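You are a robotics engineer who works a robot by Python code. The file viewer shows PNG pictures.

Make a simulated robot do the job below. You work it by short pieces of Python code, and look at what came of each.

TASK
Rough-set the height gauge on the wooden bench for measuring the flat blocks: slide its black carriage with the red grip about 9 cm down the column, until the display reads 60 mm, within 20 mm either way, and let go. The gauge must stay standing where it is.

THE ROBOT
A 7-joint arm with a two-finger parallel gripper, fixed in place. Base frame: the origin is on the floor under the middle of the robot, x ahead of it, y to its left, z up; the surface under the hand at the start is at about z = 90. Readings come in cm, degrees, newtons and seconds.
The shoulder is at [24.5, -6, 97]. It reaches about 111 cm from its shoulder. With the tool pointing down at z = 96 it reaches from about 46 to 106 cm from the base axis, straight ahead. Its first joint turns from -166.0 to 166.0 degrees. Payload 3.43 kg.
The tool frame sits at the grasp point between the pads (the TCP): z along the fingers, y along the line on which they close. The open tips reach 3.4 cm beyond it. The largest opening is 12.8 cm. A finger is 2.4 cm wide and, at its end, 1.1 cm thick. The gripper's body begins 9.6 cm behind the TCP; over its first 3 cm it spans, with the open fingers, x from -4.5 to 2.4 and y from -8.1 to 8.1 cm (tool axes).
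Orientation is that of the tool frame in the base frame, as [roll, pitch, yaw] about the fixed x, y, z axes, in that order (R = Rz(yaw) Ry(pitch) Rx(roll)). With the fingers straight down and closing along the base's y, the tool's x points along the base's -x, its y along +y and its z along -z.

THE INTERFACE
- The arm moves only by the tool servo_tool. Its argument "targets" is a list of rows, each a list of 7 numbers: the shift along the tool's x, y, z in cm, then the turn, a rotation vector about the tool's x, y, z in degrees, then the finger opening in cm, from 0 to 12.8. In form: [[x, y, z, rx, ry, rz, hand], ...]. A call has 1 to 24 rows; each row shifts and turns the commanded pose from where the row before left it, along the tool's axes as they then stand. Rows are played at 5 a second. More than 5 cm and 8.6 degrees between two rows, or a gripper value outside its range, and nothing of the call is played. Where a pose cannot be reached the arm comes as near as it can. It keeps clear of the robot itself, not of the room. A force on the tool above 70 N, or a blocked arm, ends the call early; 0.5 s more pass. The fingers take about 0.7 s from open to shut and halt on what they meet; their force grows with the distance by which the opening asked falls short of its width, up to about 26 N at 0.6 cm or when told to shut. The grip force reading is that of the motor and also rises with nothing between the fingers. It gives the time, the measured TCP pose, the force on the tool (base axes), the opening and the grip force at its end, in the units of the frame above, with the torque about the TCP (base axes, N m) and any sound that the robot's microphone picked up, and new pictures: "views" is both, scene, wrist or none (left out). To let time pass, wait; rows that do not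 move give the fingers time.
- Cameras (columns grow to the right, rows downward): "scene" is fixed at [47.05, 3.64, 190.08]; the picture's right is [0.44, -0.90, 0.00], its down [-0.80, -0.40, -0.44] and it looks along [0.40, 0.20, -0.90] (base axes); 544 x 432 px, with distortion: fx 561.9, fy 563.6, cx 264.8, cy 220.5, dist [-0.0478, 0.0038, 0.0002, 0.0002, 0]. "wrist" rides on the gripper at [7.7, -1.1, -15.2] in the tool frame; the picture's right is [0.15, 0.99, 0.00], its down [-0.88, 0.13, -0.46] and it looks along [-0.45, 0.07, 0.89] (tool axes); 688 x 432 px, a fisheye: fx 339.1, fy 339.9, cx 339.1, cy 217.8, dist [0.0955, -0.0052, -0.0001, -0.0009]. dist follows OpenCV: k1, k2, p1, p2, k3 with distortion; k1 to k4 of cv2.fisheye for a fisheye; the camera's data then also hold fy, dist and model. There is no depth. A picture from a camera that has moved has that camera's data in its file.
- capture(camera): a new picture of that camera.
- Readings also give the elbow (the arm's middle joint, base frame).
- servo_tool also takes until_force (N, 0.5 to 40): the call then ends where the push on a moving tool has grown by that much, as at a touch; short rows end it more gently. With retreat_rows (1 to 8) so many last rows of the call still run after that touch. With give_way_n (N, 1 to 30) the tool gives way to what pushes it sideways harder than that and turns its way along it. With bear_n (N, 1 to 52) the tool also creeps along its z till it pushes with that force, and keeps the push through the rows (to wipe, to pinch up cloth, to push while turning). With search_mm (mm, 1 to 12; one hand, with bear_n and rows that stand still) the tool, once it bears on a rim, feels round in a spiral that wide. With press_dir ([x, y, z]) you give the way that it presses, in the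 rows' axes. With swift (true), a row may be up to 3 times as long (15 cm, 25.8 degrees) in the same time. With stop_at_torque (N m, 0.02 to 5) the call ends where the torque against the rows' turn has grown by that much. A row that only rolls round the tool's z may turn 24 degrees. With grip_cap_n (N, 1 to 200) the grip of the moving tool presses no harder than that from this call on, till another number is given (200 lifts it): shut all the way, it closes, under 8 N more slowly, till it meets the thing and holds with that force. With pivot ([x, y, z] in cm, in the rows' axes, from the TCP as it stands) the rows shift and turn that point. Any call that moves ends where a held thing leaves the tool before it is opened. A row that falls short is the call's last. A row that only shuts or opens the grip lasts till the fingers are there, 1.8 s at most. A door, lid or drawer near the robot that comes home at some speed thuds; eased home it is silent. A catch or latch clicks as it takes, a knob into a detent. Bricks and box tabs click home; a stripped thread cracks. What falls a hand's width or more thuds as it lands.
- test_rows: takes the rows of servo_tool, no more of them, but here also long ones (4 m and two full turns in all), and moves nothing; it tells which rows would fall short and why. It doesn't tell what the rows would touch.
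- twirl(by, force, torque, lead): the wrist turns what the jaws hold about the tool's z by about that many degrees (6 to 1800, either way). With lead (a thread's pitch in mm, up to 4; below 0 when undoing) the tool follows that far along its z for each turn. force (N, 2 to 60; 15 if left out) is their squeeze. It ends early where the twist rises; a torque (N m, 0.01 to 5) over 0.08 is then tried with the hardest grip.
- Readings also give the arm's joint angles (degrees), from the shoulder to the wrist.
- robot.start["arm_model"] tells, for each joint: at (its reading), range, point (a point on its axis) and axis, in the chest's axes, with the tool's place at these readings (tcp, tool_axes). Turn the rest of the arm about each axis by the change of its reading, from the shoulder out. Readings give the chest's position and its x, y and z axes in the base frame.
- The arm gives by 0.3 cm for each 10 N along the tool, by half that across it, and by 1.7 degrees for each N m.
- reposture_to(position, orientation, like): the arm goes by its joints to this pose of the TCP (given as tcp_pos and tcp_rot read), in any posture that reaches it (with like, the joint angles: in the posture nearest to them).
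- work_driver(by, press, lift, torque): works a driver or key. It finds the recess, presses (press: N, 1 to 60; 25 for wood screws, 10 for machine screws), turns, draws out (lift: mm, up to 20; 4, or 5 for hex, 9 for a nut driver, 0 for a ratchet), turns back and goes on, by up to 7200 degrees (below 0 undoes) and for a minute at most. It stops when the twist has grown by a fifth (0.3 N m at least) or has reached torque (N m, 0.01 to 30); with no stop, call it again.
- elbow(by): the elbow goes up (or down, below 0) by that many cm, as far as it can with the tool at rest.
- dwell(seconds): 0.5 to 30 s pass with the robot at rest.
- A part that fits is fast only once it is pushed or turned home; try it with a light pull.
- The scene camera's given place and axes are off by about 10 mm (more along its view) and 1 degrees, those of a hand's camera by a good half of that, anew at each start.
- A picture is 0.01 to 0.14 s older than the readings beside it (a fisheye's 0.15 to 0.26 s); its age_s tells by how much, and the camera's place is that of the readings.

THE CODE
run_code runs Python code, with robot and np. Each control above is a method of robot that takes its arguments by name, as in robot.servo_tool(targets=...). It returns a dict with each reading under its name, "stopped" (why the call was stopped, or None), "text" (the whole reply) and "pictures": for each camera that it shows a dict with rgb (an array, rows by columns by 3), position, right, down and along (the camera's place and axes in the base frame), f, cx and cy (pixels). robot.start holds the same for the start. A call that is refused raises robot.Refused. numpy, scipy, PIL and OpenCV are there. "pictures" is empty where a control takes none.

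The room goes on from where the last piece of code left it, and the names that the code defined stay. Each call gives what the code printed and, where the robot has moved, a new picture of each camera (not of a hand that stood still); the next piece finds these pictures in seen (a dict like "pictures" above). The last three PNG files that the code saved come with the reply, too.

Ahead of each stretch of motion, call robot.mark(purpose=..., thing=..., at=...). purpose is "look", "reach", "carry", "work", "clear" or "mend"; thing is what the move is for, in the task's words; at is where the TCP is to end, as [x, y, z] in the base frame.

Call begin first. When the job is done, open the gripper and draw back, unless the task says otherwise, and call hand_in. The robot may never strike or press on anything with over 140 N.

Request:
begin()

```text
The code runs in /workdir/runs/start0.
time_s: 0.0
tcp_pos: [50.67, 27.95, 133.07]
tcp_rot: [179.8, 0.0, -179.9]
ft_force: [0.1, -0.1, 0.2]
torque: [0.03, -0.01, -0.01]
opening: 12.79
grasp_force: 0.1
joint angles: [-56.8, 0.2, -2.6, 72.0, -1.6, 107.2, 55.8]
elbow: [27.2, -2.42, 142.57]
chest position: [25.93, 0.0, 96.64]
chest axes: [[0.9999, 0.0, -0.0137], [0.0, 1.0, 0.0], [0.0137, 0.0, 0.9999]]
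at 0 s; pictures: scene, wrist
```

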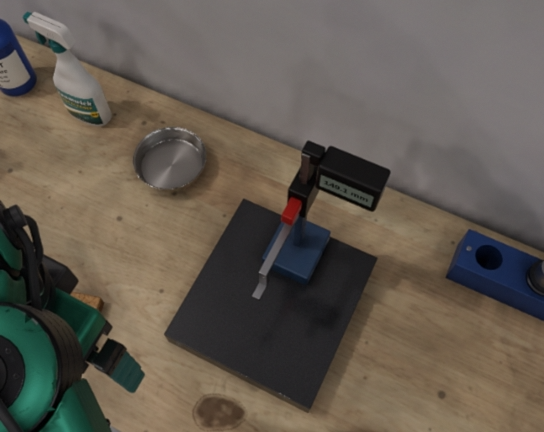

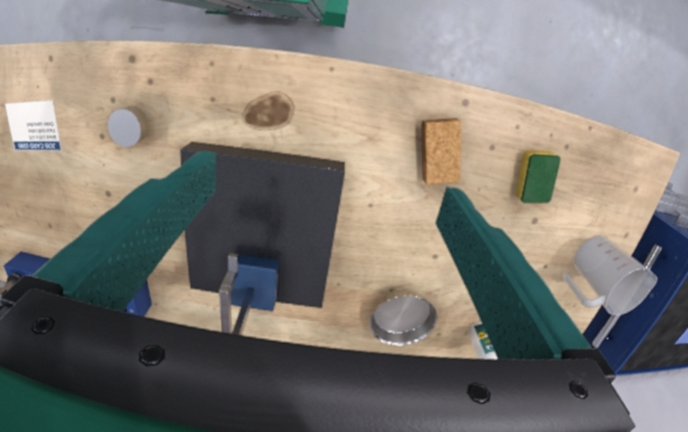

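```python
from PIL import Image
import cv2
s=robot.start
print(s.keys())
print(s['text'])
for k,p in s['pictures'].items():
    print(k,{a:b for a,b in p.items() if a!='rgb'})
print(s['arm_model'])
def crop(p,box,sc,name):
    im=Image.fromarray(p['rgb']).crop(box)
    im=im.resize((im.width*sc,im.height*sc),Image.BICUBIC); im.save(name)
crop(s['pictures']['scene'],(230,130,410,320),6,'a.png')
crop(s['pictures']['wrist'],(160,130,360,350),5,'b.png')
crop(s['pictures']['wrist'],(0,80,100,170),8,'c.png')
```

```text
dict_keys(['stopped', 'text', 'time_s', 'tcp_pos', 'tcp_rot', 'ft_force', 'torque', 'opening', 'grasp_force', 'joint angles', 'elbow', 'chest position', 'chest axes', 'pictures', 'arm_model'])
time_s: 0.0
tcp_pos: [50.67, 27.95, 133.07]
tcp_rot: [179.8, 0.0, -179.9]
ft_force: [0.1, -0.1, 0.2]
torque: [0.03, -0.01, -0.01]
opening: 12.79
grasp_force: 0.1
joint angles: [-56.8, 0.2, -2.6, 72.0, -1.6, 107.2, 55.8]
elbow: [27.2, -2.42, 142.57]
chest position: [25.93, 0.0, 96.64]
chest axes: [[0.9999, 0.0, -0.0137], [0.0, 1.0, 0.0], [0.0137, 0.0, 0.9999]]
scene {'position': array([ 47.05,   3.64, 190.08]), 'right': array([ 0.4432, -0.8964,  0.    ]), 'down': array([-0.8041, -0.3975, -0.4421]), 'along': array([ 0.3963,  0.1959, -0.897 ]), 'f': 561.9, 'cx': 264.8, 'cy': 220.5, 'fy': 563.6, 'dist': array([-0.0478,  0.0038,  0.0002,  0.0002,  0.    ]), 'model': 'radial', 'age_s': 0.123}
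wrist {'position': array([ 43.  ,  26.71, 148.28]), 'right': array([-0.1463,  0.9892,  0.0044]), 'down': array([0.8812, 0.1283, 0.4551]), 'along': array([ 0.4496,  0.0705, -0.8905]), 'f': 339.1, 'cx': 339.1, 'cy': 217.8, 'fy': 339.9, 'dist': array([ 0.0955, -0.0052, -0.0001, -0.0009]), 'model': 'fisheye', 'age_s': 0.176}
{'at': [-56.79, 0.23, -2.59, 72.02, -1.65, 107.17, 55.76], 'range': [[-164.0, 164.0], [-84.0, 118.0], [-147.0, 147.0], [2.0, 147.0], [-84.0, 84.0], [-115.0, 115.0], [-172.0, 172.0]], 'point': [[-1.12, -6.0, -14.65], [-1.33, -6.0, 0.35], [-1.49, -5.96, 14.02], [0.57, -2.49, 45.94], [17.35, 21.05, 59.81], [21.92, 27.85, 62.5], [22.11, 27.87, 55.5]], 'axis': [[0.0137, 0.0, -0.9999], [-0.8366, 0.5477, -0.0114], [-0.0115, 0.0033, 0.9999], [-0.811, 0.585, -0.0113], [0.1915, 0.2472, -0.9498], [-0.8265, 0.5625, -0.0202], [0.0267, 0.0033, -0.9996]], 'slides': [False, False, False, False, False, False, False], 'tcp': [22.59, 27.93, 37.41], 'tool_axes': [[-0.9996, -0.0001, -0.0267], [-0.0002, 1.0, 0.0033], [0.0267, 0.0033, -0.9996]]}
at 0 s; pictures: a.png, b.png, c.png
```

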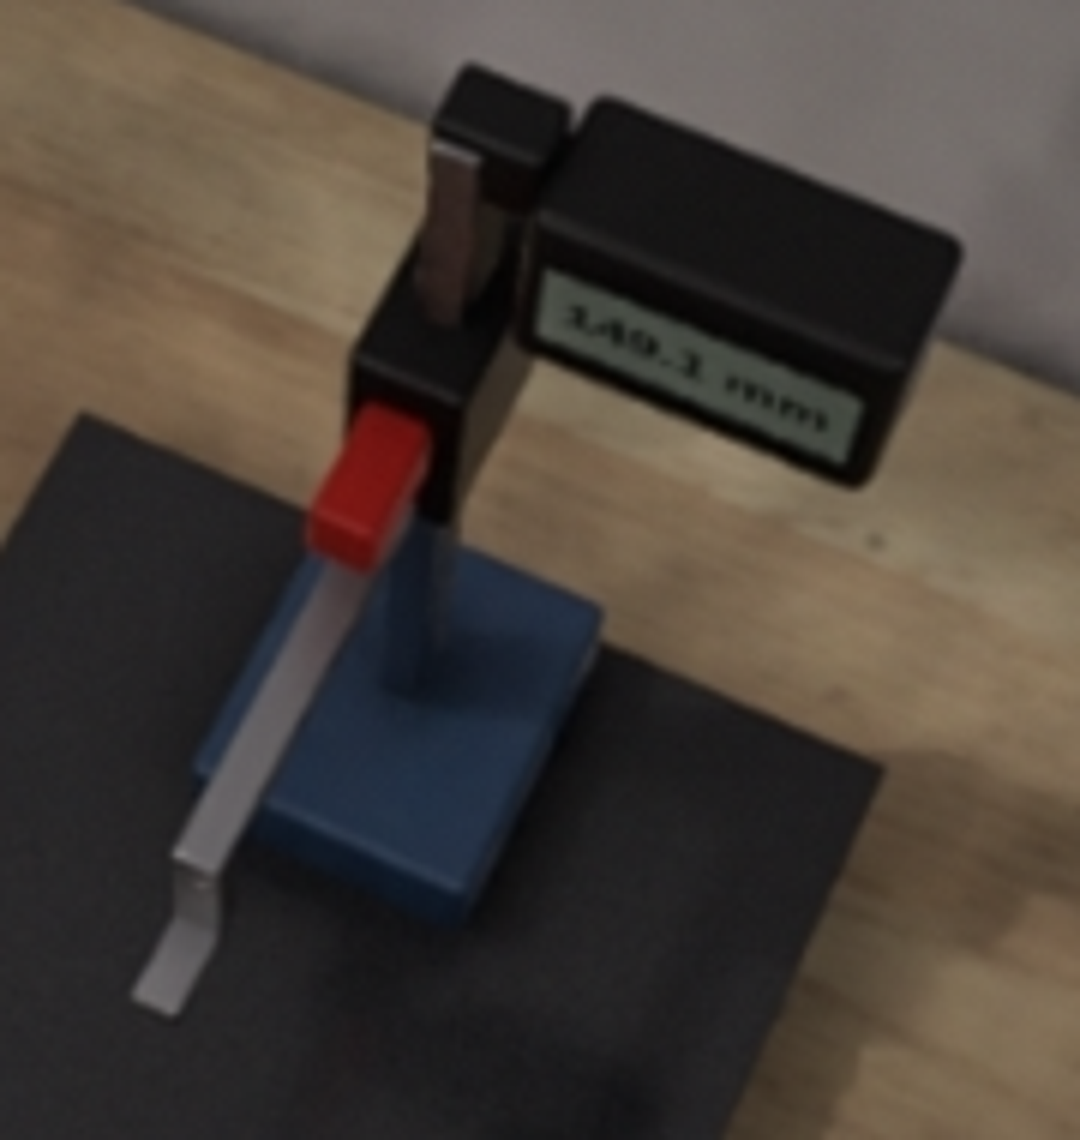

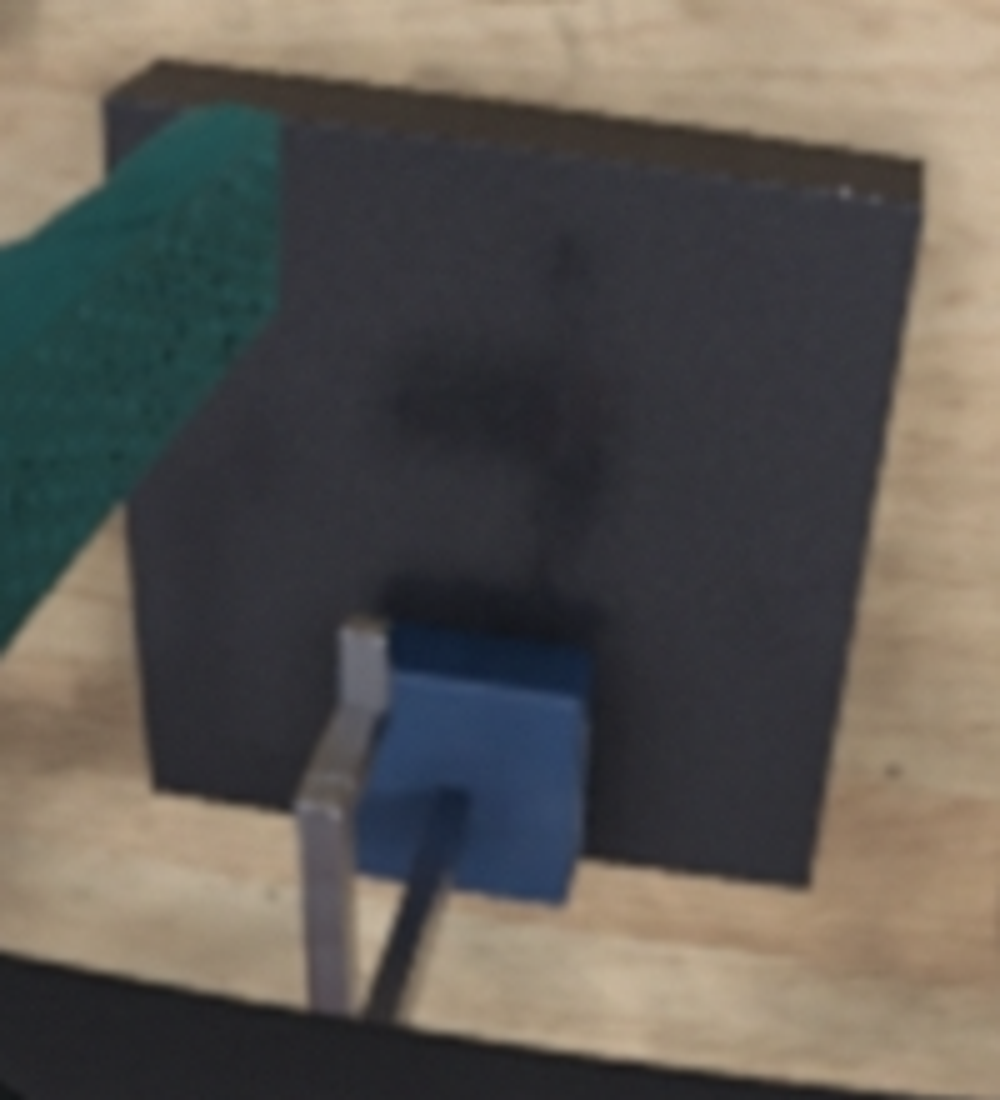

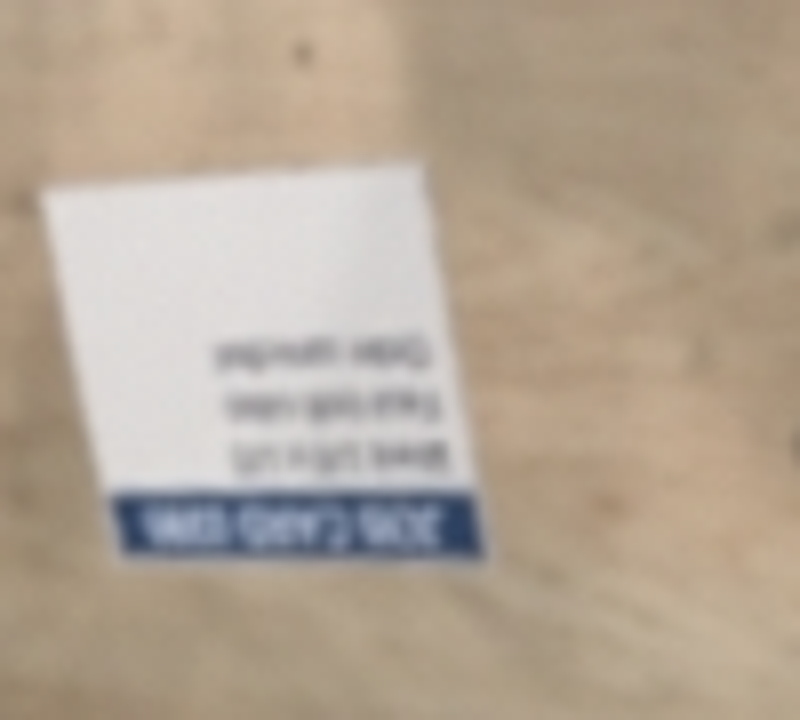

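```python
def ray(p,uv):
    K=np.array([[p['f'],0,p['cx']],[0,p['fy'],p['cy']],[0,0,1.]])
    pt=np.array(uv,float).reshape(1,1,2)
    if p['model']=='fisheye': n=cv2.fisheye.undistortPoints(pt,K,np.array(p['dist']))[0,0]
    else: n=cv2.undistortPoints(pt,K,np.array(p['dist']))[0,0]
    d=n[0]*p['right']+n[1]*p['down']+p['along']
    return np.array(p['position']),d/np.linalg.norm(d)
def proj(p,X):
    K=np.array([[p['f'],0,p['cx']],[0,p['fy'],p['cy']],[0,0,1.]])
    X=np.atleast_2d(np.array(X,float))-p['position']
    c=np.stack([X@p['right'],X@p['down'],X@p['along']],1).reshape(-1,1,3)
    if p['model']=='fisheye': return cv2.fisheye.projectPoints(c,np.zeros(3),np.zeros(3),K,np.array(p['dist']))[0][:,0]
    return cv2.projectPoints(c,np.zeros(3),np.zeros(3),K,np.array(p['dist']))[0][:,0]
def tri(rs):
    A=np.zeros((3,3));b=np.zeros(3)
    for o,d in rs:
        M=np.eye(3)-np.outer(d,d);A+=M;b+=M@o
    X=np.linalg.solve(A,b)
    return X,[float(np.linalg.norm(np.cross(X-o,d))) for o,d in rs]
def onz(r,z):
    o,d=r;return o+d*(z-o[2])/d[2]
np.set_printoptions(precision=2,suppress=True)
S0=s['pictures']['scene'];W0=s['pictures']['wrist']
sc=lambda x,y:(230+x/6-.5,130+y/6-.5)
wc=lambda x,y:(160+x/5-.5,130+y/5-.5)
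pairs={'plateFL':(sc(82,412),wc(810,886)),'plateFR':(sc(885,768),wc(153,790)),'plateNL':((165.5,334),wc(922,205)),'plateNR':((310,405),wc(105,100)),
'tip':(sc(155,1005),wc(365,625)),'bend':(sc(195,862),wc(325,808)),'baseNL':(sc(195,770),wc(588,697)),'colfoot':(sc(405,697),wc(452,790))}
for k,(a,b) in pairs.items():
    print(k,*tri([ray(S0,a),ray(W0,b)]))
for k,a in {'red top near L':(312,508),'red top near R':(372,532),'red top far L':(372,400),'red top far R':(430,422),'red bottom near R':(368,572)}.items():
    print(k,[onz(ray(S0,sc(*a)),z) for z in (112,115,118)])
crop(S0,(150,180,390,420),4,'a.png')
crop(S0,(265,135,335,235),11,'b.png')
```

```text
plateFL [91.97 30.49 93.87] [0.08671316159233682, 0.086713161592336]
plateFR [91.27  2.42 94.67] [0.3617362584428302, 0.3617362584428239]
plateNL [62.32 30.79 91.99] [0.22224001775892605, 0.2222400177589179]
plateNR [61.64  2.71 95.05] [0.7224484324503576, 0.7224484324503657]
tip [ 69.97  16.41 110.6 ] [0.3792487693919074, 0.37924876939190977]
bend [ 72.29  16.48 115.37] [0.20189014406515568, 0.20189014406513028]
baseNL [81.16 21.   97.1 ] [0.13907699110900285, 0.1390769911089704]
colfoot [85.51 16.18 98.34] [0.19089752254760153, 0.19089752254762074]
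red top near L [array([ 83.68,  18.85, 112.  ]), array([ 82.27,  18.26, 115.  ]), array([ 80.87,  17.68, 118.  ])]
red top near R [array([ 83.74,  17.16, 112.  ]), array([ 82.33,  16.64, 115.  ]), array([ 80.92,  16.12, 118.  ])]
red top far L [array([ 87.26,  18.8 , 112.  ]), array([ 85.71,  18.22, 115.  ]), array([ 84.17,  17.64, 118.  ])]
red top far R [array([ 87.34,  17.15, 112.  ]), array([ 85.79,  16.64, 115.  ]), array([ 84.24,  16.12, 118.  ])]
red bottom near R [array([ 82.66,  16.76, 112.  ]), array([ 81.29,  16.26, 115.  ]), array([ 79.92,  15.75, 118.  ])]
at 0 s; pictures: a.png, b.png
```

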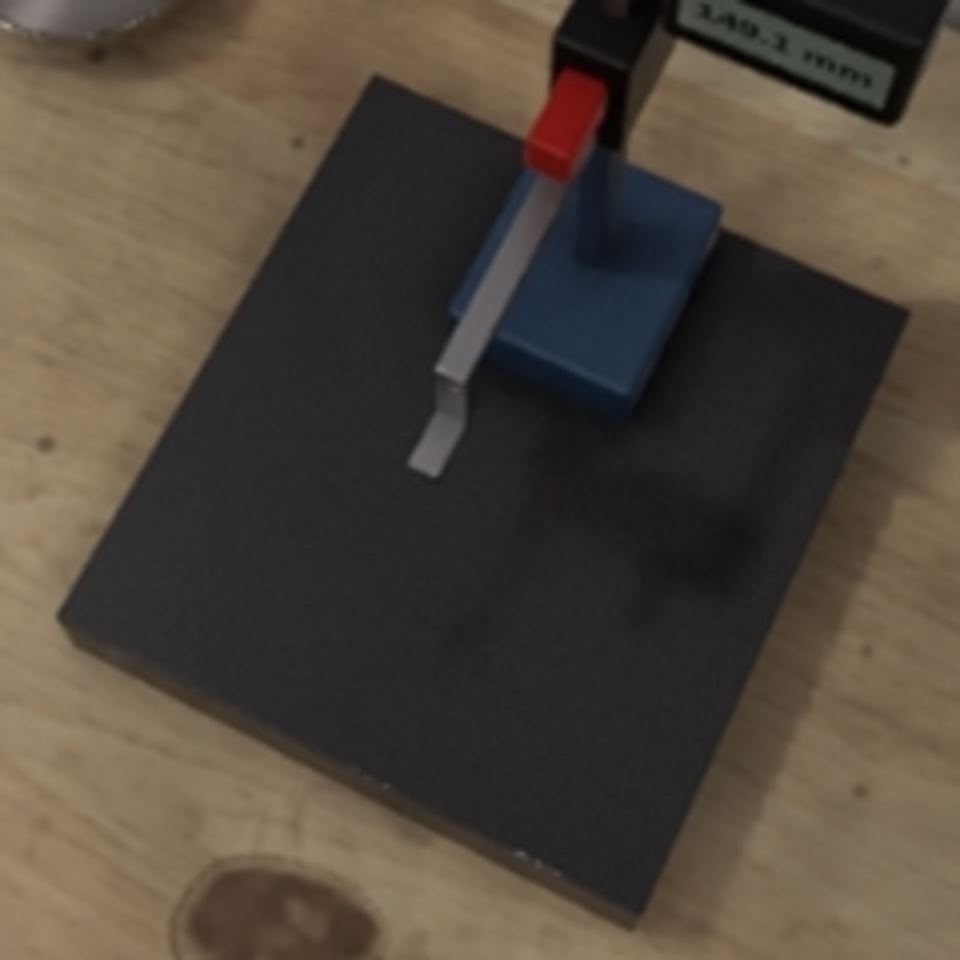

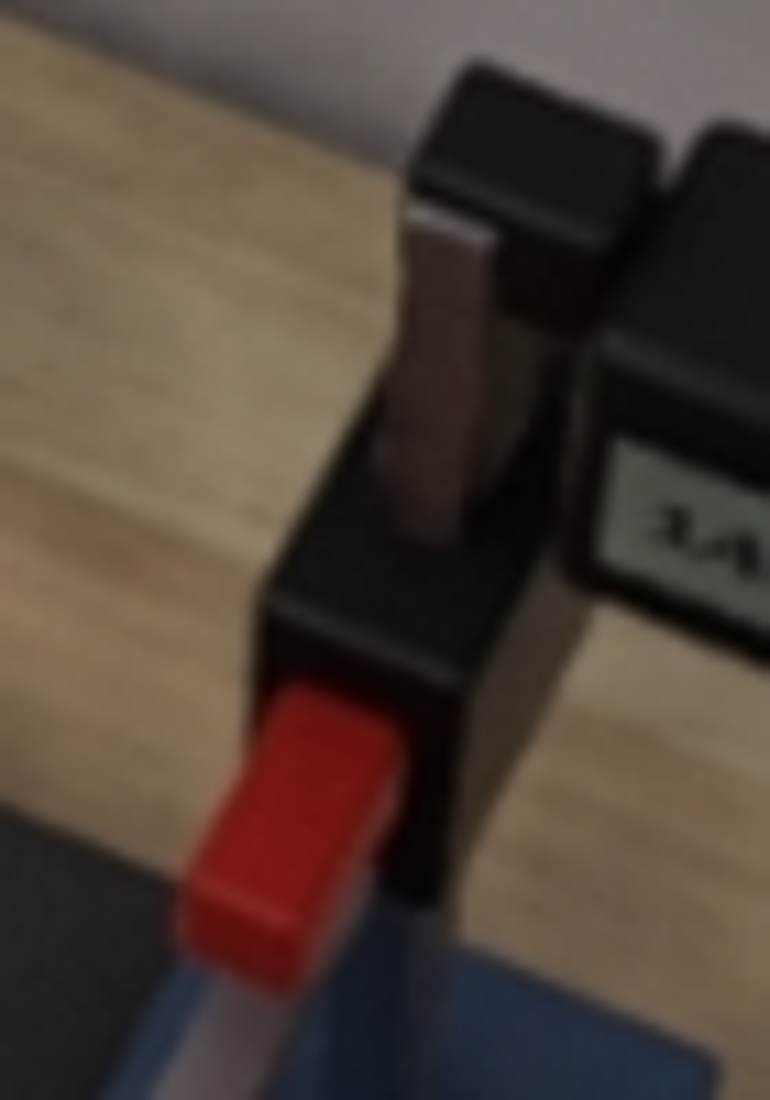

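```python
from scipy.spatial.transform import Rotation as Rot
def ony(r,y):
    o,d=r;return o+d*(y-o[1])/d[1]
def onx(r,x):
    o,d=r;return o+d*(x-o[0])/d[0]
for k,a in {'red top near':(342,520),'red top far':(401,411),'red bot near':(340,561),'carr top front':(408,375),'col top':(456,150),'cap front':(485,148),'cap back':(522,84),'col at carr':(442,322)}.items():
    print(k,ony(ray(S0,sc(*a)),16.35))
for k,a in {'disp TL':(535,210),'disp TR':(900,368),'disp BL':(520,345),'disp BR':(862,492)}.items():
    print(k,onx(ray(S0,sc(*a)),84),onx(ray(S0,sc(*a)),86))
def Rof(r): return Rot.from_euler('xyz',r['tcp_rot'],degrees=True)
def tiltR(t,yaw=0):
    t=np.radians(t)
    z=np.array([np.sin(t),0,-np.cos(t)]);y=np.array([0,1.,0]);x=np.cross(y,z)
    return Rot.from_euler('z',yaw,degrees=True)*Rot.from_matrix(np.stack([x,y,z],1))
def rows_to(p0,R0,p1,R1,o0,o1,n,smooth=True):
    p0=np.array(p0,float);p1=np.array(p1,float)
    rv=(R0.inv()*R1).as_rotvec()
    rows=[];pp=p0;Rp=R0
    for i in range(1,n+1):
        u=i/n
        if smooth: u=u*u*(3-2*u)
        p=p0+(p1-p0)*u;R=R0*Rot.from_rotvec(rv*u)
        rows.append([*map(float,Rp.inv().apply(p-pp)),*map(float,(Rp.inv()*R).as_rotvec(degrees=True)),float(o0+(o1-o0)*u)])
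        pp=p;Rp=R
    return rows
Rg=tiltR(55,-1)
zg=Rg.apply([0,0,1])
pre=np.array([79,16.4,121])-8*zg
rows=rows_to(s['tcp_pos'],Rof(s),pre,Rg,12.79,5,14)
print(pre,robot.test_rows(targets=rows+[[0,0,8,0,0,0,5],[*map(float,Rg.inv().apply([0,0,-9])),0,0,0,5]])['text'])
```

```text
red top near [ 79.5   16.35 120.97]
red top far [ 82.73  16.35 120.86]
red bot near [ 79.58  16.35 118.69]
carr top front [ 82.95  16.35 122.22]
col top [ 84.48  16.35 129.56]
cap front [ 86.44  16.35 126.92]
cap back [ 88.52  16.35 126.68]
col at carr [ 84.93  16.35 121.59]
disp TL [ 84.    14.28 129.33] [ 86.    14.86 126.04]
disp TR [ 84.     5.98 129.1 ] [ 86.     6.11 125.8 ]
disp BL [ 84.    14.13 123.7 ] [ 86.    14.69 120.11]
disp BR [ 84.     5.81 123.62] [ 86.     5.93 120.02]
[ 72.45  16.51 125.59] every row is in reach
at 0 s; pictures: scene, wrist
```

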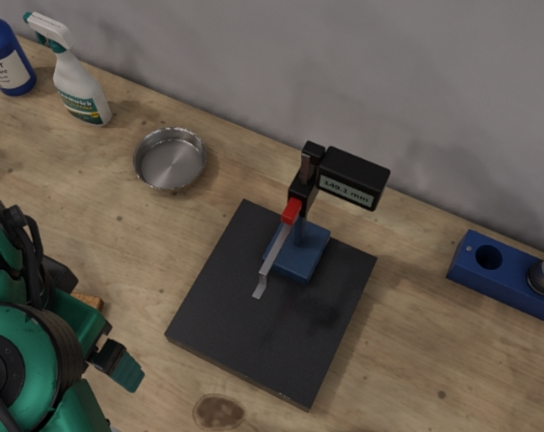

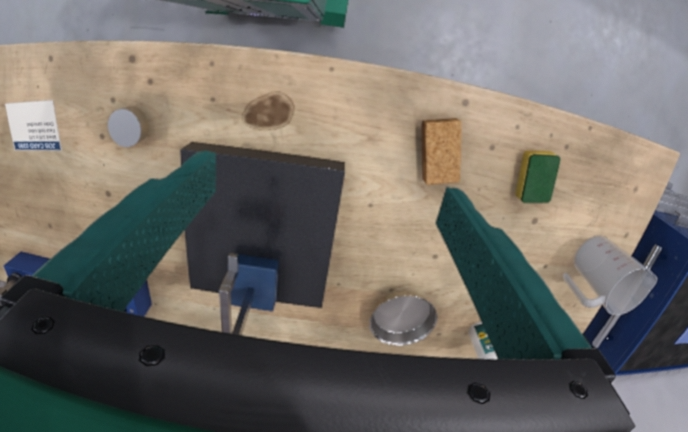

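```python
robot.mark(purpose="reach",thing="red grip of the carriage",at=[float(v) for v in pre])
r=robot.servo_tool(targets=rows,views="both")
print(r['text'])
```

```text
time_s: 8.0
tcp_pos: [72.37, 16.43, 125.8]
tcp_rot: [180.0, 54.9, 178.7]
ft_force: [0.1, -0.7, -0.9]
torque: [-0.06, 0.01, 0.0]
opening: 5.09
grasp_force: 0.0
joint angles: [-135.8, 33.9, -130.6, 110.9, -15.6, 33.8, 30.5]
elbow: [9.92, 12.24, 136.16]
joints allow a turn about the tool's z of: [150.0, 0.0]
chest position: [25.89, 0.0, 96.64]
chest axes: [[0.9999, 0.0, -0.0136], [0.0, 1.0, 0.0], [0.0136, 0.0, 0.9999]]
at 8 s; pictures: scene, wrist
```

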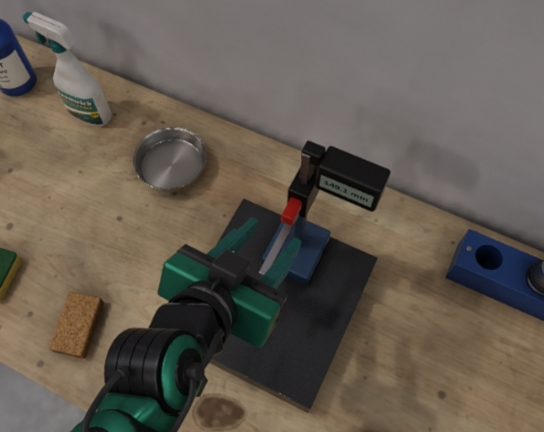

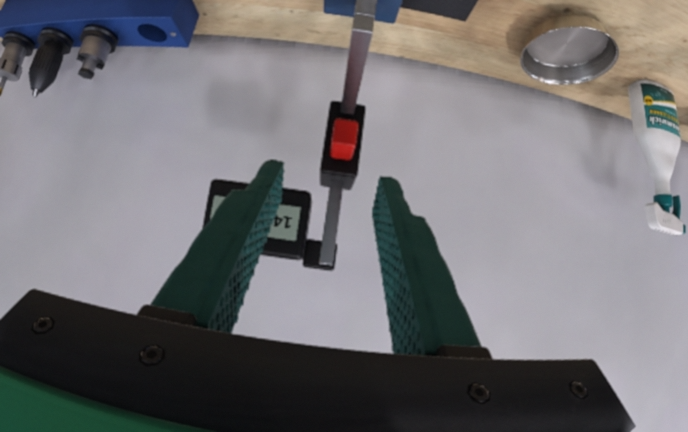

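```python
S1=seen['scene'];W1=seen['wrist']
crop(W1,(295,80,395,200),9,'a.png')
crop(S1,(200,180,320,310),8,'b.png')
crop(W1,(250,0,430,280),4,'c.png')
print(proj(W1,[[79.5,16.35,120.97],[79.58,16.35,118.69],[82.95,16.35,122.2],[84.48,16.35,129.56],[72.29,16.48,115.37]]))
```

```text
[[339.77 167.66]
 [343.32 139.14]
 [335.34 193.66]
 [323.92 282.3 ]
 [361.33  43.02]]
at 8 s; pictures: a.png, b.png, c.png
```

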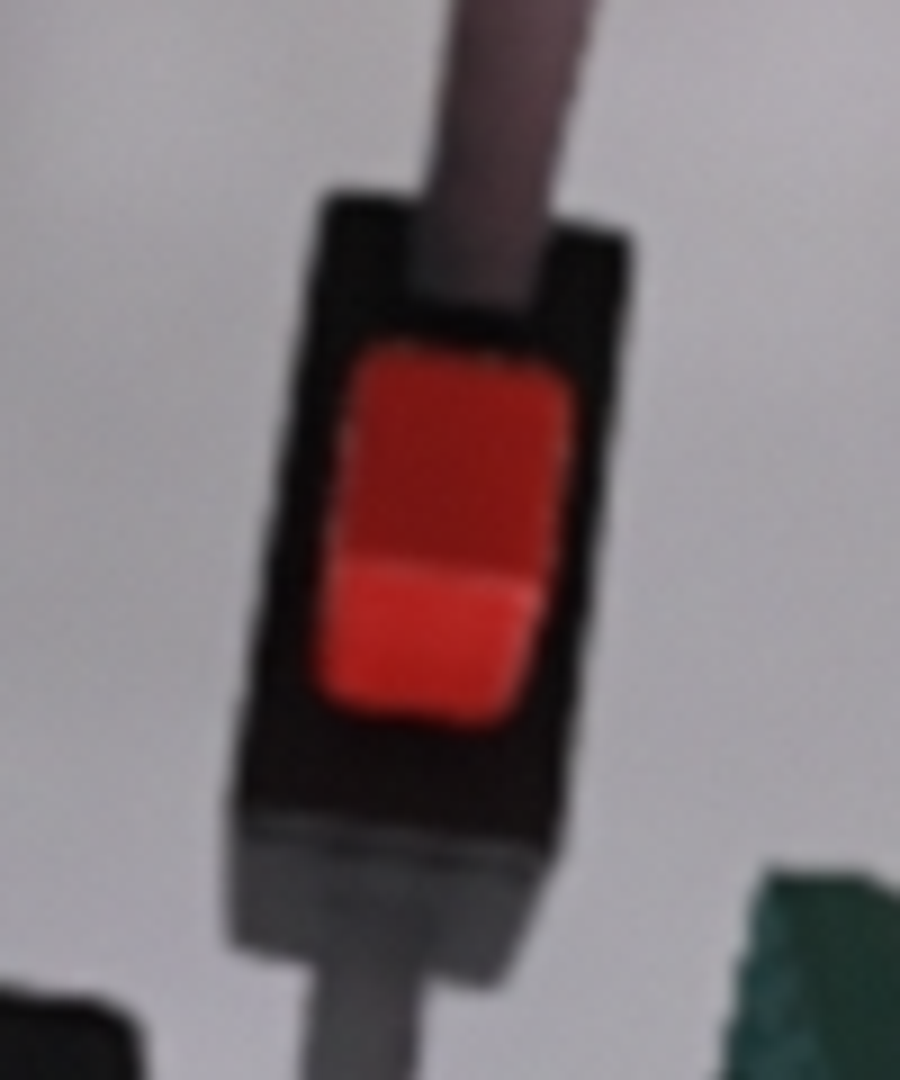

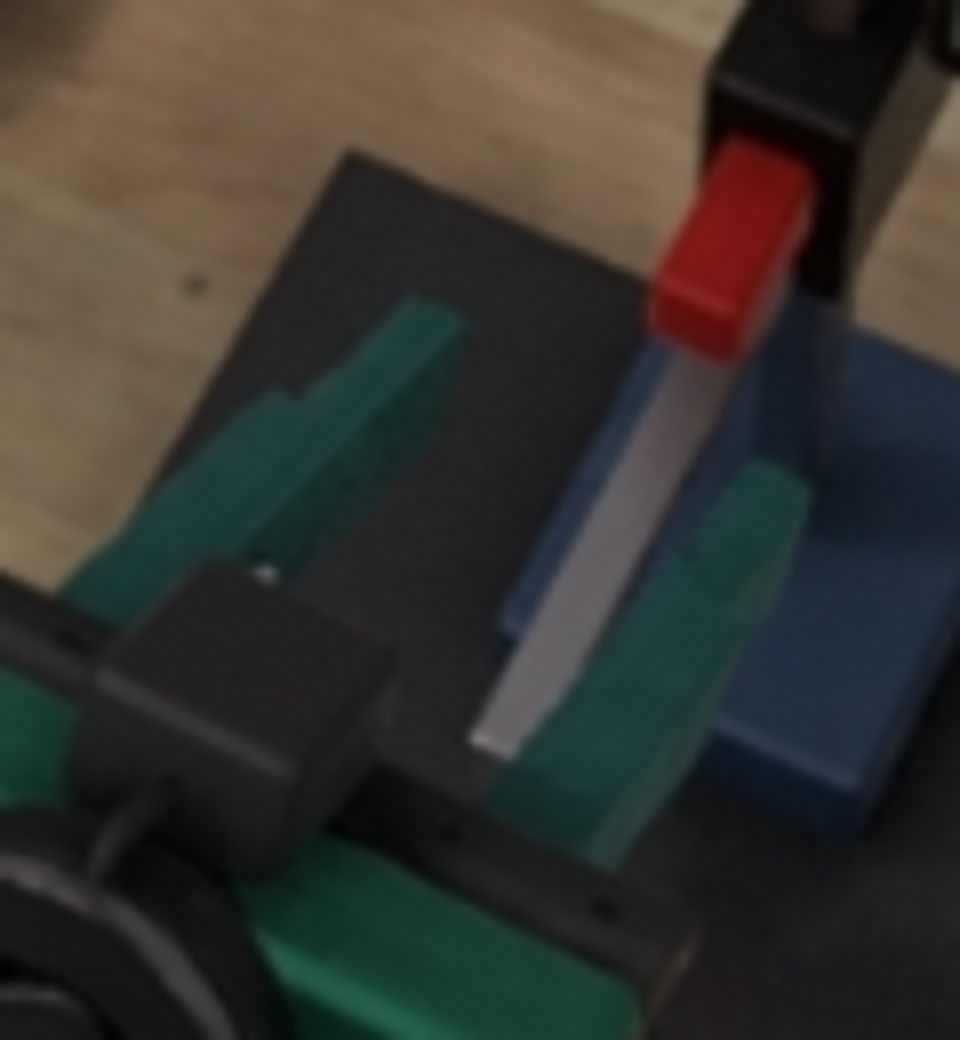

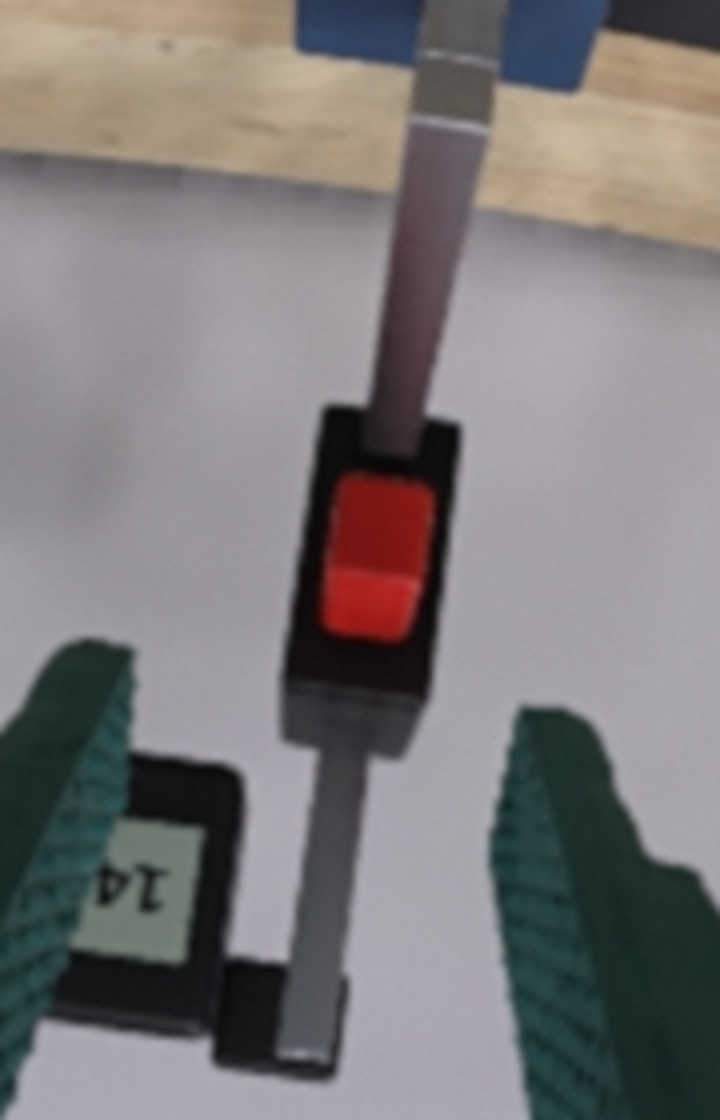

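```python
wa=lambda x,y:(295+x/9-.5,80+y/9-.5)
sb=lambda x,y:(200+x/8-.5,180+y/8-.5)
wcc=lambda x,y:(250+x/4-.5,y/4-.5)
pairs={'red top near':(sb(690,296),wa(437,577)),'red top far':(sb(772,148),wa(412,718)),'red bot near':(sb(688,350),wa(468,352)),
'carr top front':(sb(780,103),wa(397,838)),'carr TF L':(sb(708,72),wa(562,858)),'carr TF R':(sb(855,135),wa(230,815)),
'col top':(sc(456,150),wcc(305,1055)),'bend':(sb(495,745),wcc(450,124)),
'tipL upper':(sb(466,320),wcc(491,850)),'tipR upper inner':(sb(755,455),wcc(128,795))}
R1=Rof(r);p1=np.array(r['tcp_pos'])
for k,(a,b) in pairs.items():
    X,e=tri([ray(S1,a),ray(W1,b)])
    print(k,X,np.round(e,2),R1.inv().apply(X-p1))
print('bend W0-W1',tri([ray(W0,wc(325,808)),ray(W1,wcc(450,124))]))
for sy in (1,-1):
  for sx in (-1.2,-.8,.8,1.2):
    X=p1+R1.apply([sx,sy*2.545,3.4])
    print(sy,sx,(proj(W1,X)[0]+.5-[250,0])*4,(proj(S1,X)[0]+.5-[200,180])*8)
```

```text
red top near [ 80.4   16.61 118.78] [0.22 0.22] [ 1.13  0.36 10.6 ]
red top far [ 83.64  16.57 119.01] [0.16 0.16] [-0.92  0.4  13.12]
red bot near [ 80.4   16.6  116.64] [0.18 0.18] [ 2.88  0.35 11.83]
carr top front [ 83.95  16.6  120.13] [0.18 0.18] [-2.02  0.43 12.73]
carr TF L [ 84.    18.12 120.07] [0.08 0.08] [-1.98  1.96 12.77]
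carr TF R [ 83.91  15.06 120.16] [0.26 0.26] [-2.04 -1.11 12.71]
col top [ 85.44  16.5  127.97] [0.18 0.18] [-9.29  0.37  9.44]
bend [ 72.87  16.71 114.05] [0.27 0.27] [9.33 0.29 7.16]
tipL upper [ 75.7   18.68 124.62] [0.14 0.14] [-0.92  2.32  3.36]
tipR upper inner [ 75.53  13.29 124.58] [0.31 0.31] [-0.86 -3.06  3.34]
bend W0-W1 (array([ 72.53,  16.3 , 114.55]), [0.27107920006014585, 0.27107920006016434])
1 -1.2 [510.35 869.73] [467.6  302.49]
1 -0.8 [515.47 846.51] [461.2  322.75]
1 0.8 [536.6  749.74] [435.97 402.65]
1 1.2 [542.03 724.6 ] [429.75 422.35]
-1 -1.2 [179.75 825.77] [748.72 434.76]
-1 -0.8 [182.11 801.81] [741.44 454.93]
-1 0.8 [192.24 701.96] [712.71 534.49]
-1 1.2 [194.95 676.01] [705.63 554.1 ]
at 8 s; pictures: none, as the robot has not moved
```

```python
def cropb(p,box,sc,name,g=0.6,pts=None):
    a=(255*(p['rgb']/255.)**g).astype(np.uint8)
    im=Image.fromarray(a).crop(box); im=np.array(im.resize((im.width*sc,im.height*sc),Image.BICUBIC))
    if pts is not None:
        for u in pts:
            q=(np.array(u)+.5-box[:2])*sc; cv2.circle(im,(int(q[0]),int(q[1])),3,(255,255,0),-1)
    Image.fromarray(im).save(name)
P=[p1+R1.apply([sx,sy*2.545,z]) for sy in (1,-1) for sx in (-1.2,1.2) for z in (3.4,0,-3,-6)]
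cropb(W1,(200,140,440,360),5,'a.png',pts=proj(W1,P))
cropb(S1,(205,205,315,295),10,'b.png',pts=proj(S1,P))
```

```text
at 8 s; pictures: a.png, b.png
```

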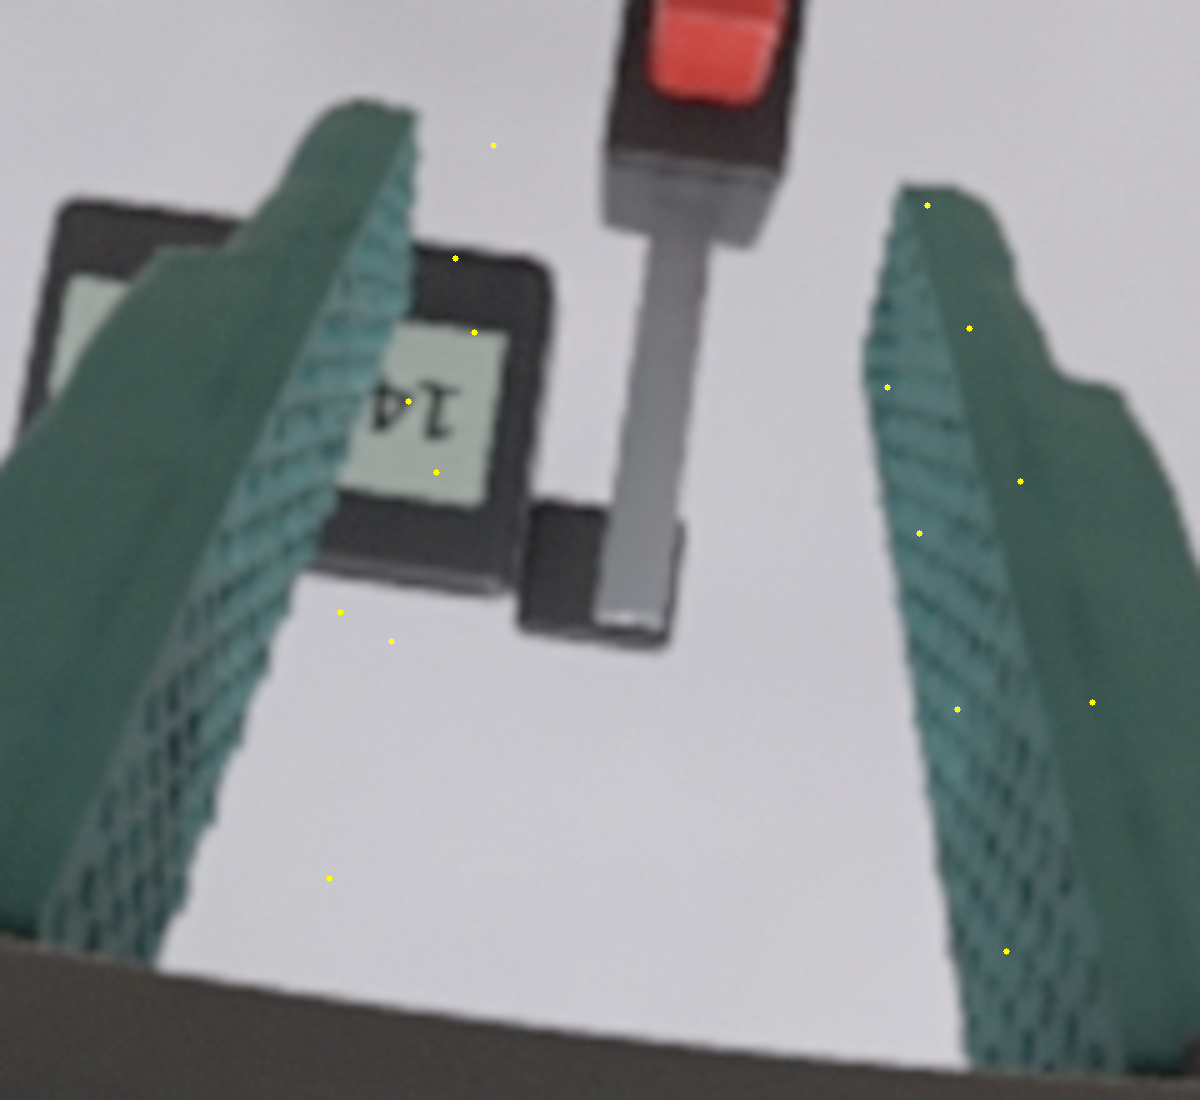

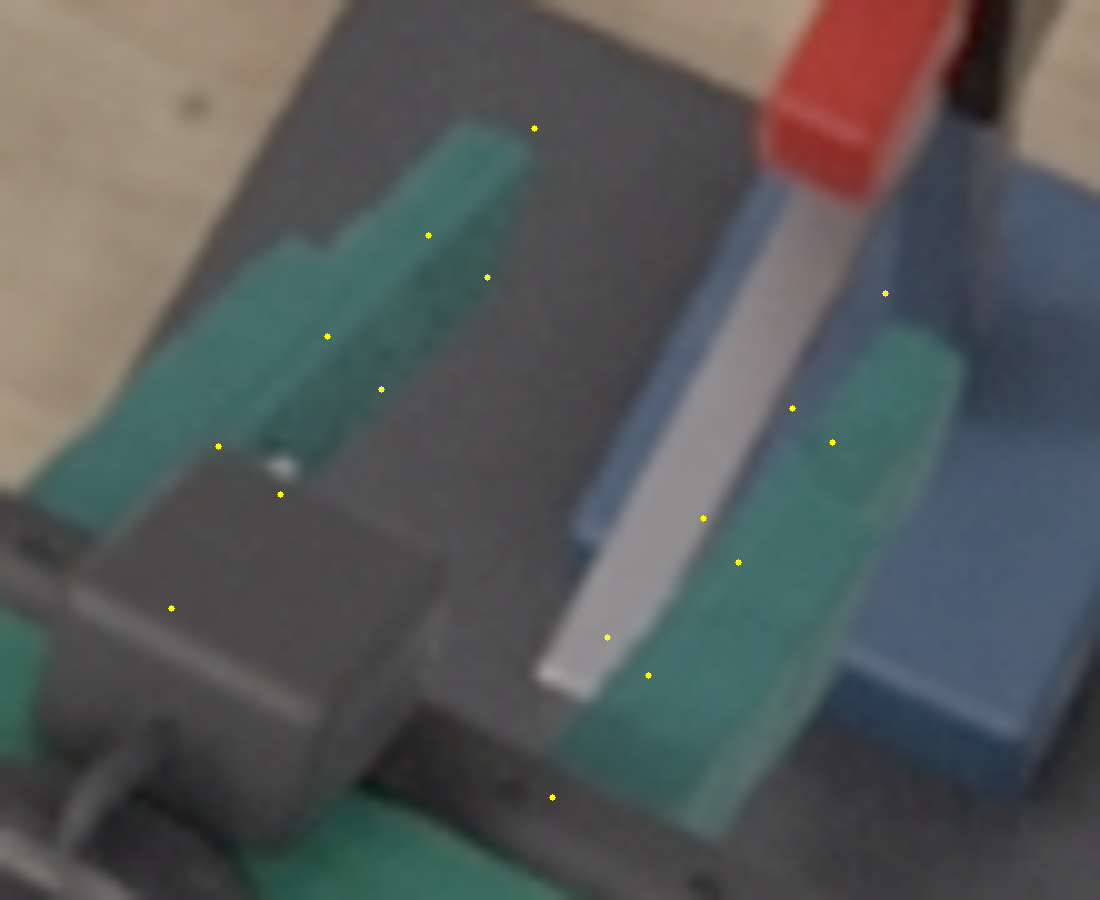

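```python
w5=lambda x,y:(200+x/5-.5,140+y/5-.5)
s10=lambda x,y:(205+x/10-.5,205+y/10-.5)
def shifted(p,obs,X):
    # move the camera across its ray so that the mean of obs rays meets the model points
    ds=[]
    for u,x in zip(obs,X):
        o,d=ray(p,u);v=x-o;ds.append(v-d*(v@d))
    q=dict(p);q['position']=p['position']+np.mean(ds,0);print(R1.inv().apply(ds));return q
T=lambda x,y,z:p1+R1.apply([x,y,z])
W1c=shifted(W1,[w5(417,110),w5(902,185),w5(411,305),w5(864,345)],[T(1,-2.75,3.4),T(1,2.75,3.4),T(-1,-2.75,3.2),T(-1,2.75,3.3)])
S1c=shifted(S1,[s10(535,150),s10(890,320)],[T(-1,2.75,3.4),T(-1,-2.75,3.4)])
for k,(a,b) in pairs.items():
    X,e=tri([ray(S1c,a),ray(W1c,b)])
    print(k,X,np.round(e,2),R1.inv().apply(X-p1),'wrist only y',onx(ray(W1c,b),X[0])[1].round(2))
```

```text
[[-0.48  0.72 -0.07]
 [-0.34  0.52 -0.21]
 [-0.14  0.57  0.  ]
 [-0.26  0.58 -0.22]]
[[-0.11  0.3  -0.01]
 [-0.1  -0.02  0.06]]
red top near [ 80.41  16.96 119.08] [0.04 0.04] [ 0.88  0.71 10.44] wrist only y 16.99
red top far [ 83.64  16.92 119.3 ] [0.09 0.09] [-1.16  0.75 12.95] wrist only y 17.01
red bot near [ 80.42  16.95 116.94] [0.07 0.07] [ 2.63  0.7  11.67] wrist only y 17.01
carr top front [ 83.95  16.95 120.43] [0.07 0.07] [-2.25  0.78 12.55] wrist only y 17.02
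carr TF L [ 83.97  18.46 120.38] [0.17 0.17] [-2.21  2.3  12.57] wrist only y 18.63
carr TF R [ 83.93  15.41 120.44] [0. 0.] [-2.27 -0.76 12.56] wrist only y 15.4
col top [ 85.42  16.85 128.24] [0.07 0.07] [-9.5   0.72  9.26] wrist only y 16.92
bend [ 72.94  17.07 114.31] [0.02 0.02] [9.08 0.65 7.06] wrist only y 17.05
tipL upper [ 75.67  19.01 124.92] [0.11 0.11] [-1.14  2.66  3.16] wrist only y 19.12
tipR upper inner [ 75.59  13.65 124.85] [0.06 0.06] [-1.11 -2.71  3.24] wrist only y 13.59
at 8 s; pictures: none, as the robot has not moved
```

```python
G=np.array([79.95,17.02,119.3])
Rg=tiltR(55,-1)
robot.mark(purpose="reach",thing="red grip of the carriage",at=[float(v) for v in G])
r=robot.servo_tool(targets=rows_to(r['tcp_pos'],Rof(r),G,Rg,5,3.4,8),views="both")
print(r['text'])
W2=r['pictures']['wrist'];S2=r['pictures']['scene']
cropb(W2,(230,90,430,290),5,'a.png')
cropb(S2,(245,160,345,260),10,'b.png')
```

```text
time_s: 9.9
tcp_pos: [79.97, 17.07, 119.19]
tcp_rot: [180.0, 54.9, 179.3]
ft_force: [-0.5, 0.7, -0.5]
torque: [0.0, 0.01, 0.0]
opening: 3.49
grasp_force: 0.0
joint angles: [-124.2, 24.9, -111.1, 112.1, -3.9, 23.2, 27.2]
elbow: [17.79, 11.11, 139.16]
joints allow a turn about the tool's z of: [150.0, 0.0]
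chest position: [25.89, 0.0, 96.64]
chest axes: [[0.9999, 0.0, -0.0137], [0.0, 1.0, 0.0], [0.0137, 0.0, 0.9999]]
at 10 s; pictures: scene, wrist, a.png, b.png
```

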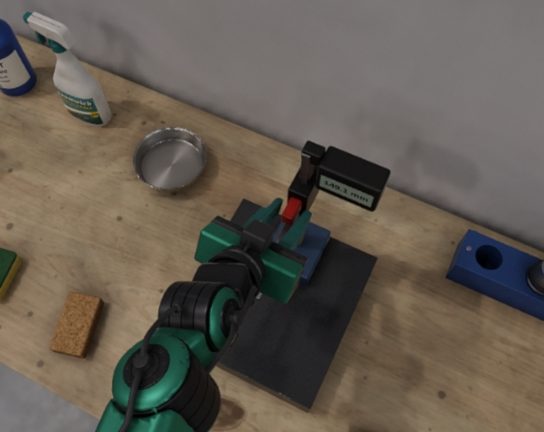

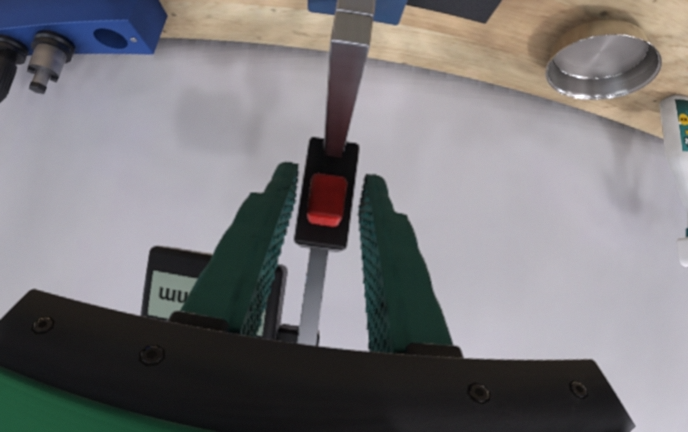

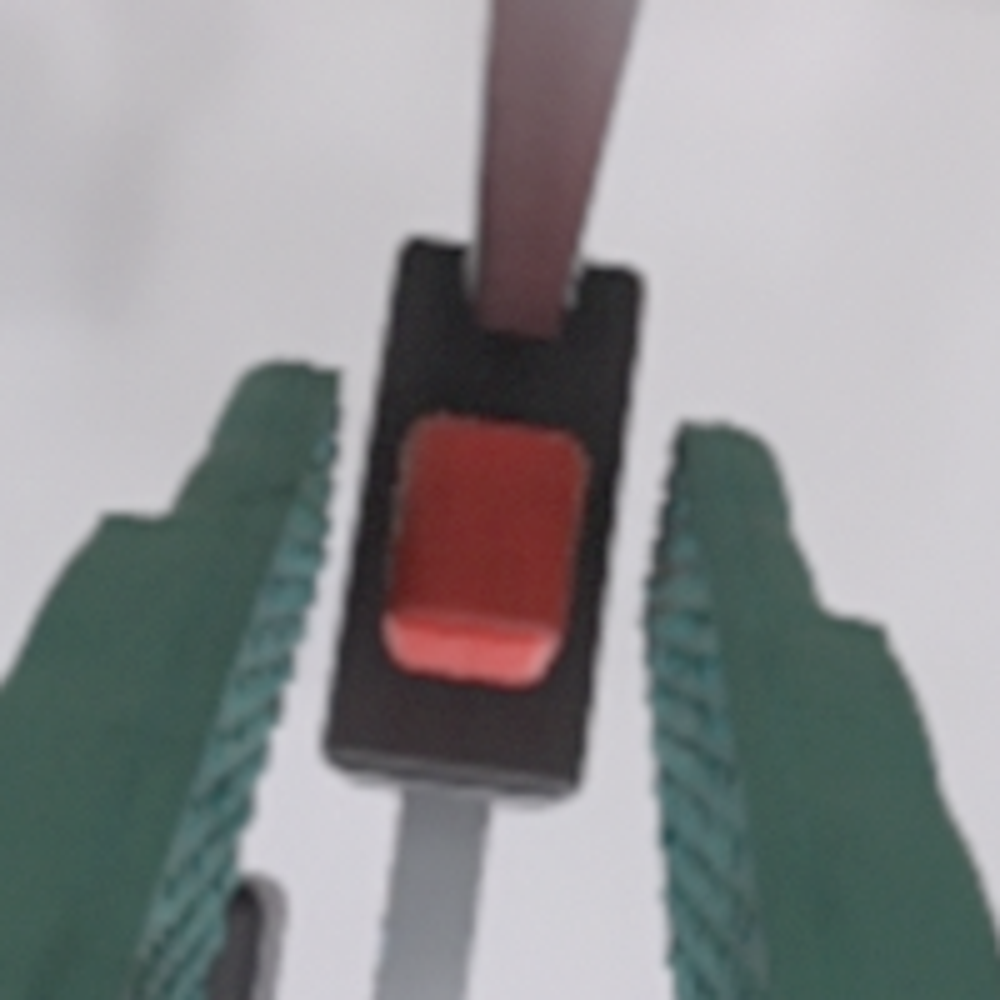

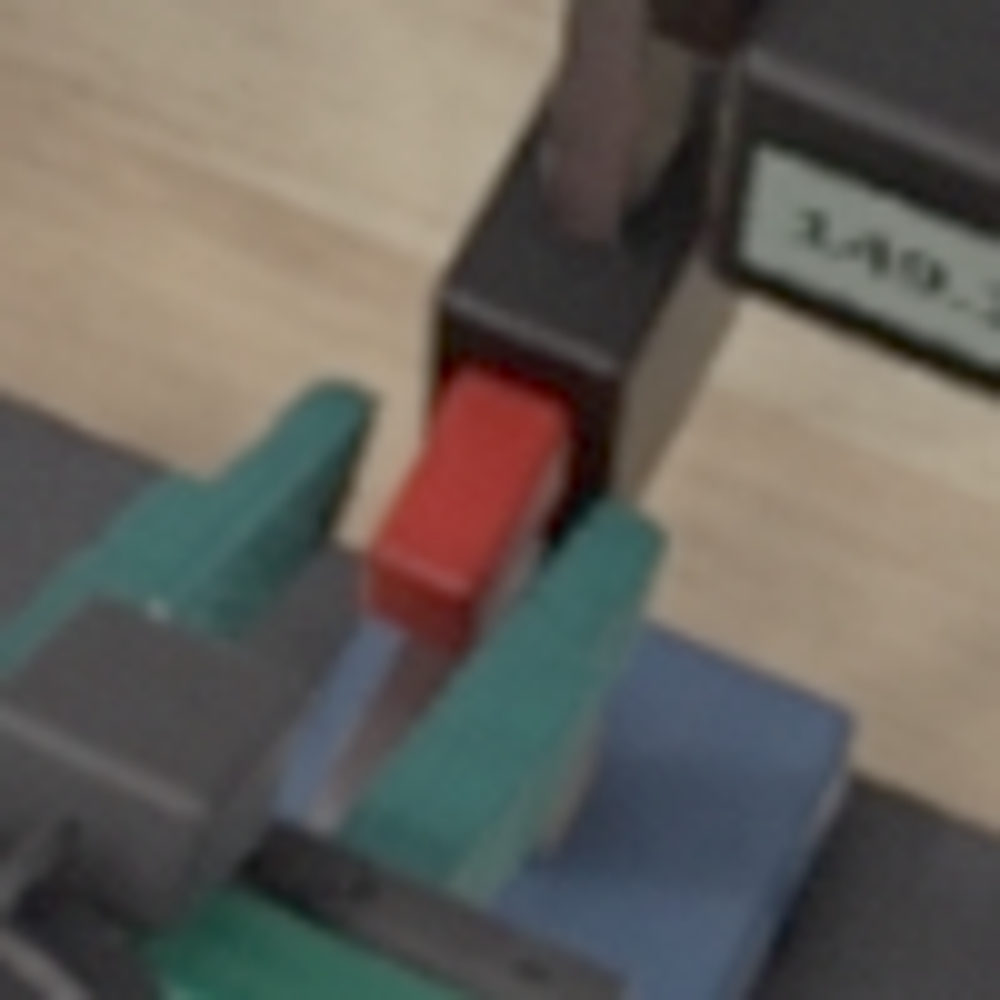

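```python
r=robot.servo_tool(targets=[[0,0,0,0,0,0,0]],views="none")
print(r['text'])
```

```text
time_s: 10.7
tcp_pos: [80.0, 17.04, 119.21]
tcp_rot: [-180.0, 55.0, 179.4]
ft_force: [-0.8, -2.3, 0.8]
mean force: [-0.29, -0.98, 0.0]
torque: [-0.02, 0.0, 0.23]
opening: 1.78
grasp_force: 26.2
joint angles: [-124.3, 24.7, -111.3, 112.2, -4.1, 23.0, 26.9]
elbow: [17.58, 10.92, 139.1]
joints allow a turn about the tool's z of: [150.0, 0.0]
chest position: [25.89, -0.01, 96.64]
chest axes: [[0.9999, 0.0, -0.0136], [0.0, 1.0, 0.0001], [0.0136, -0.0001, 0.9999]]
at 11 s; pictures: scene, wrist
```

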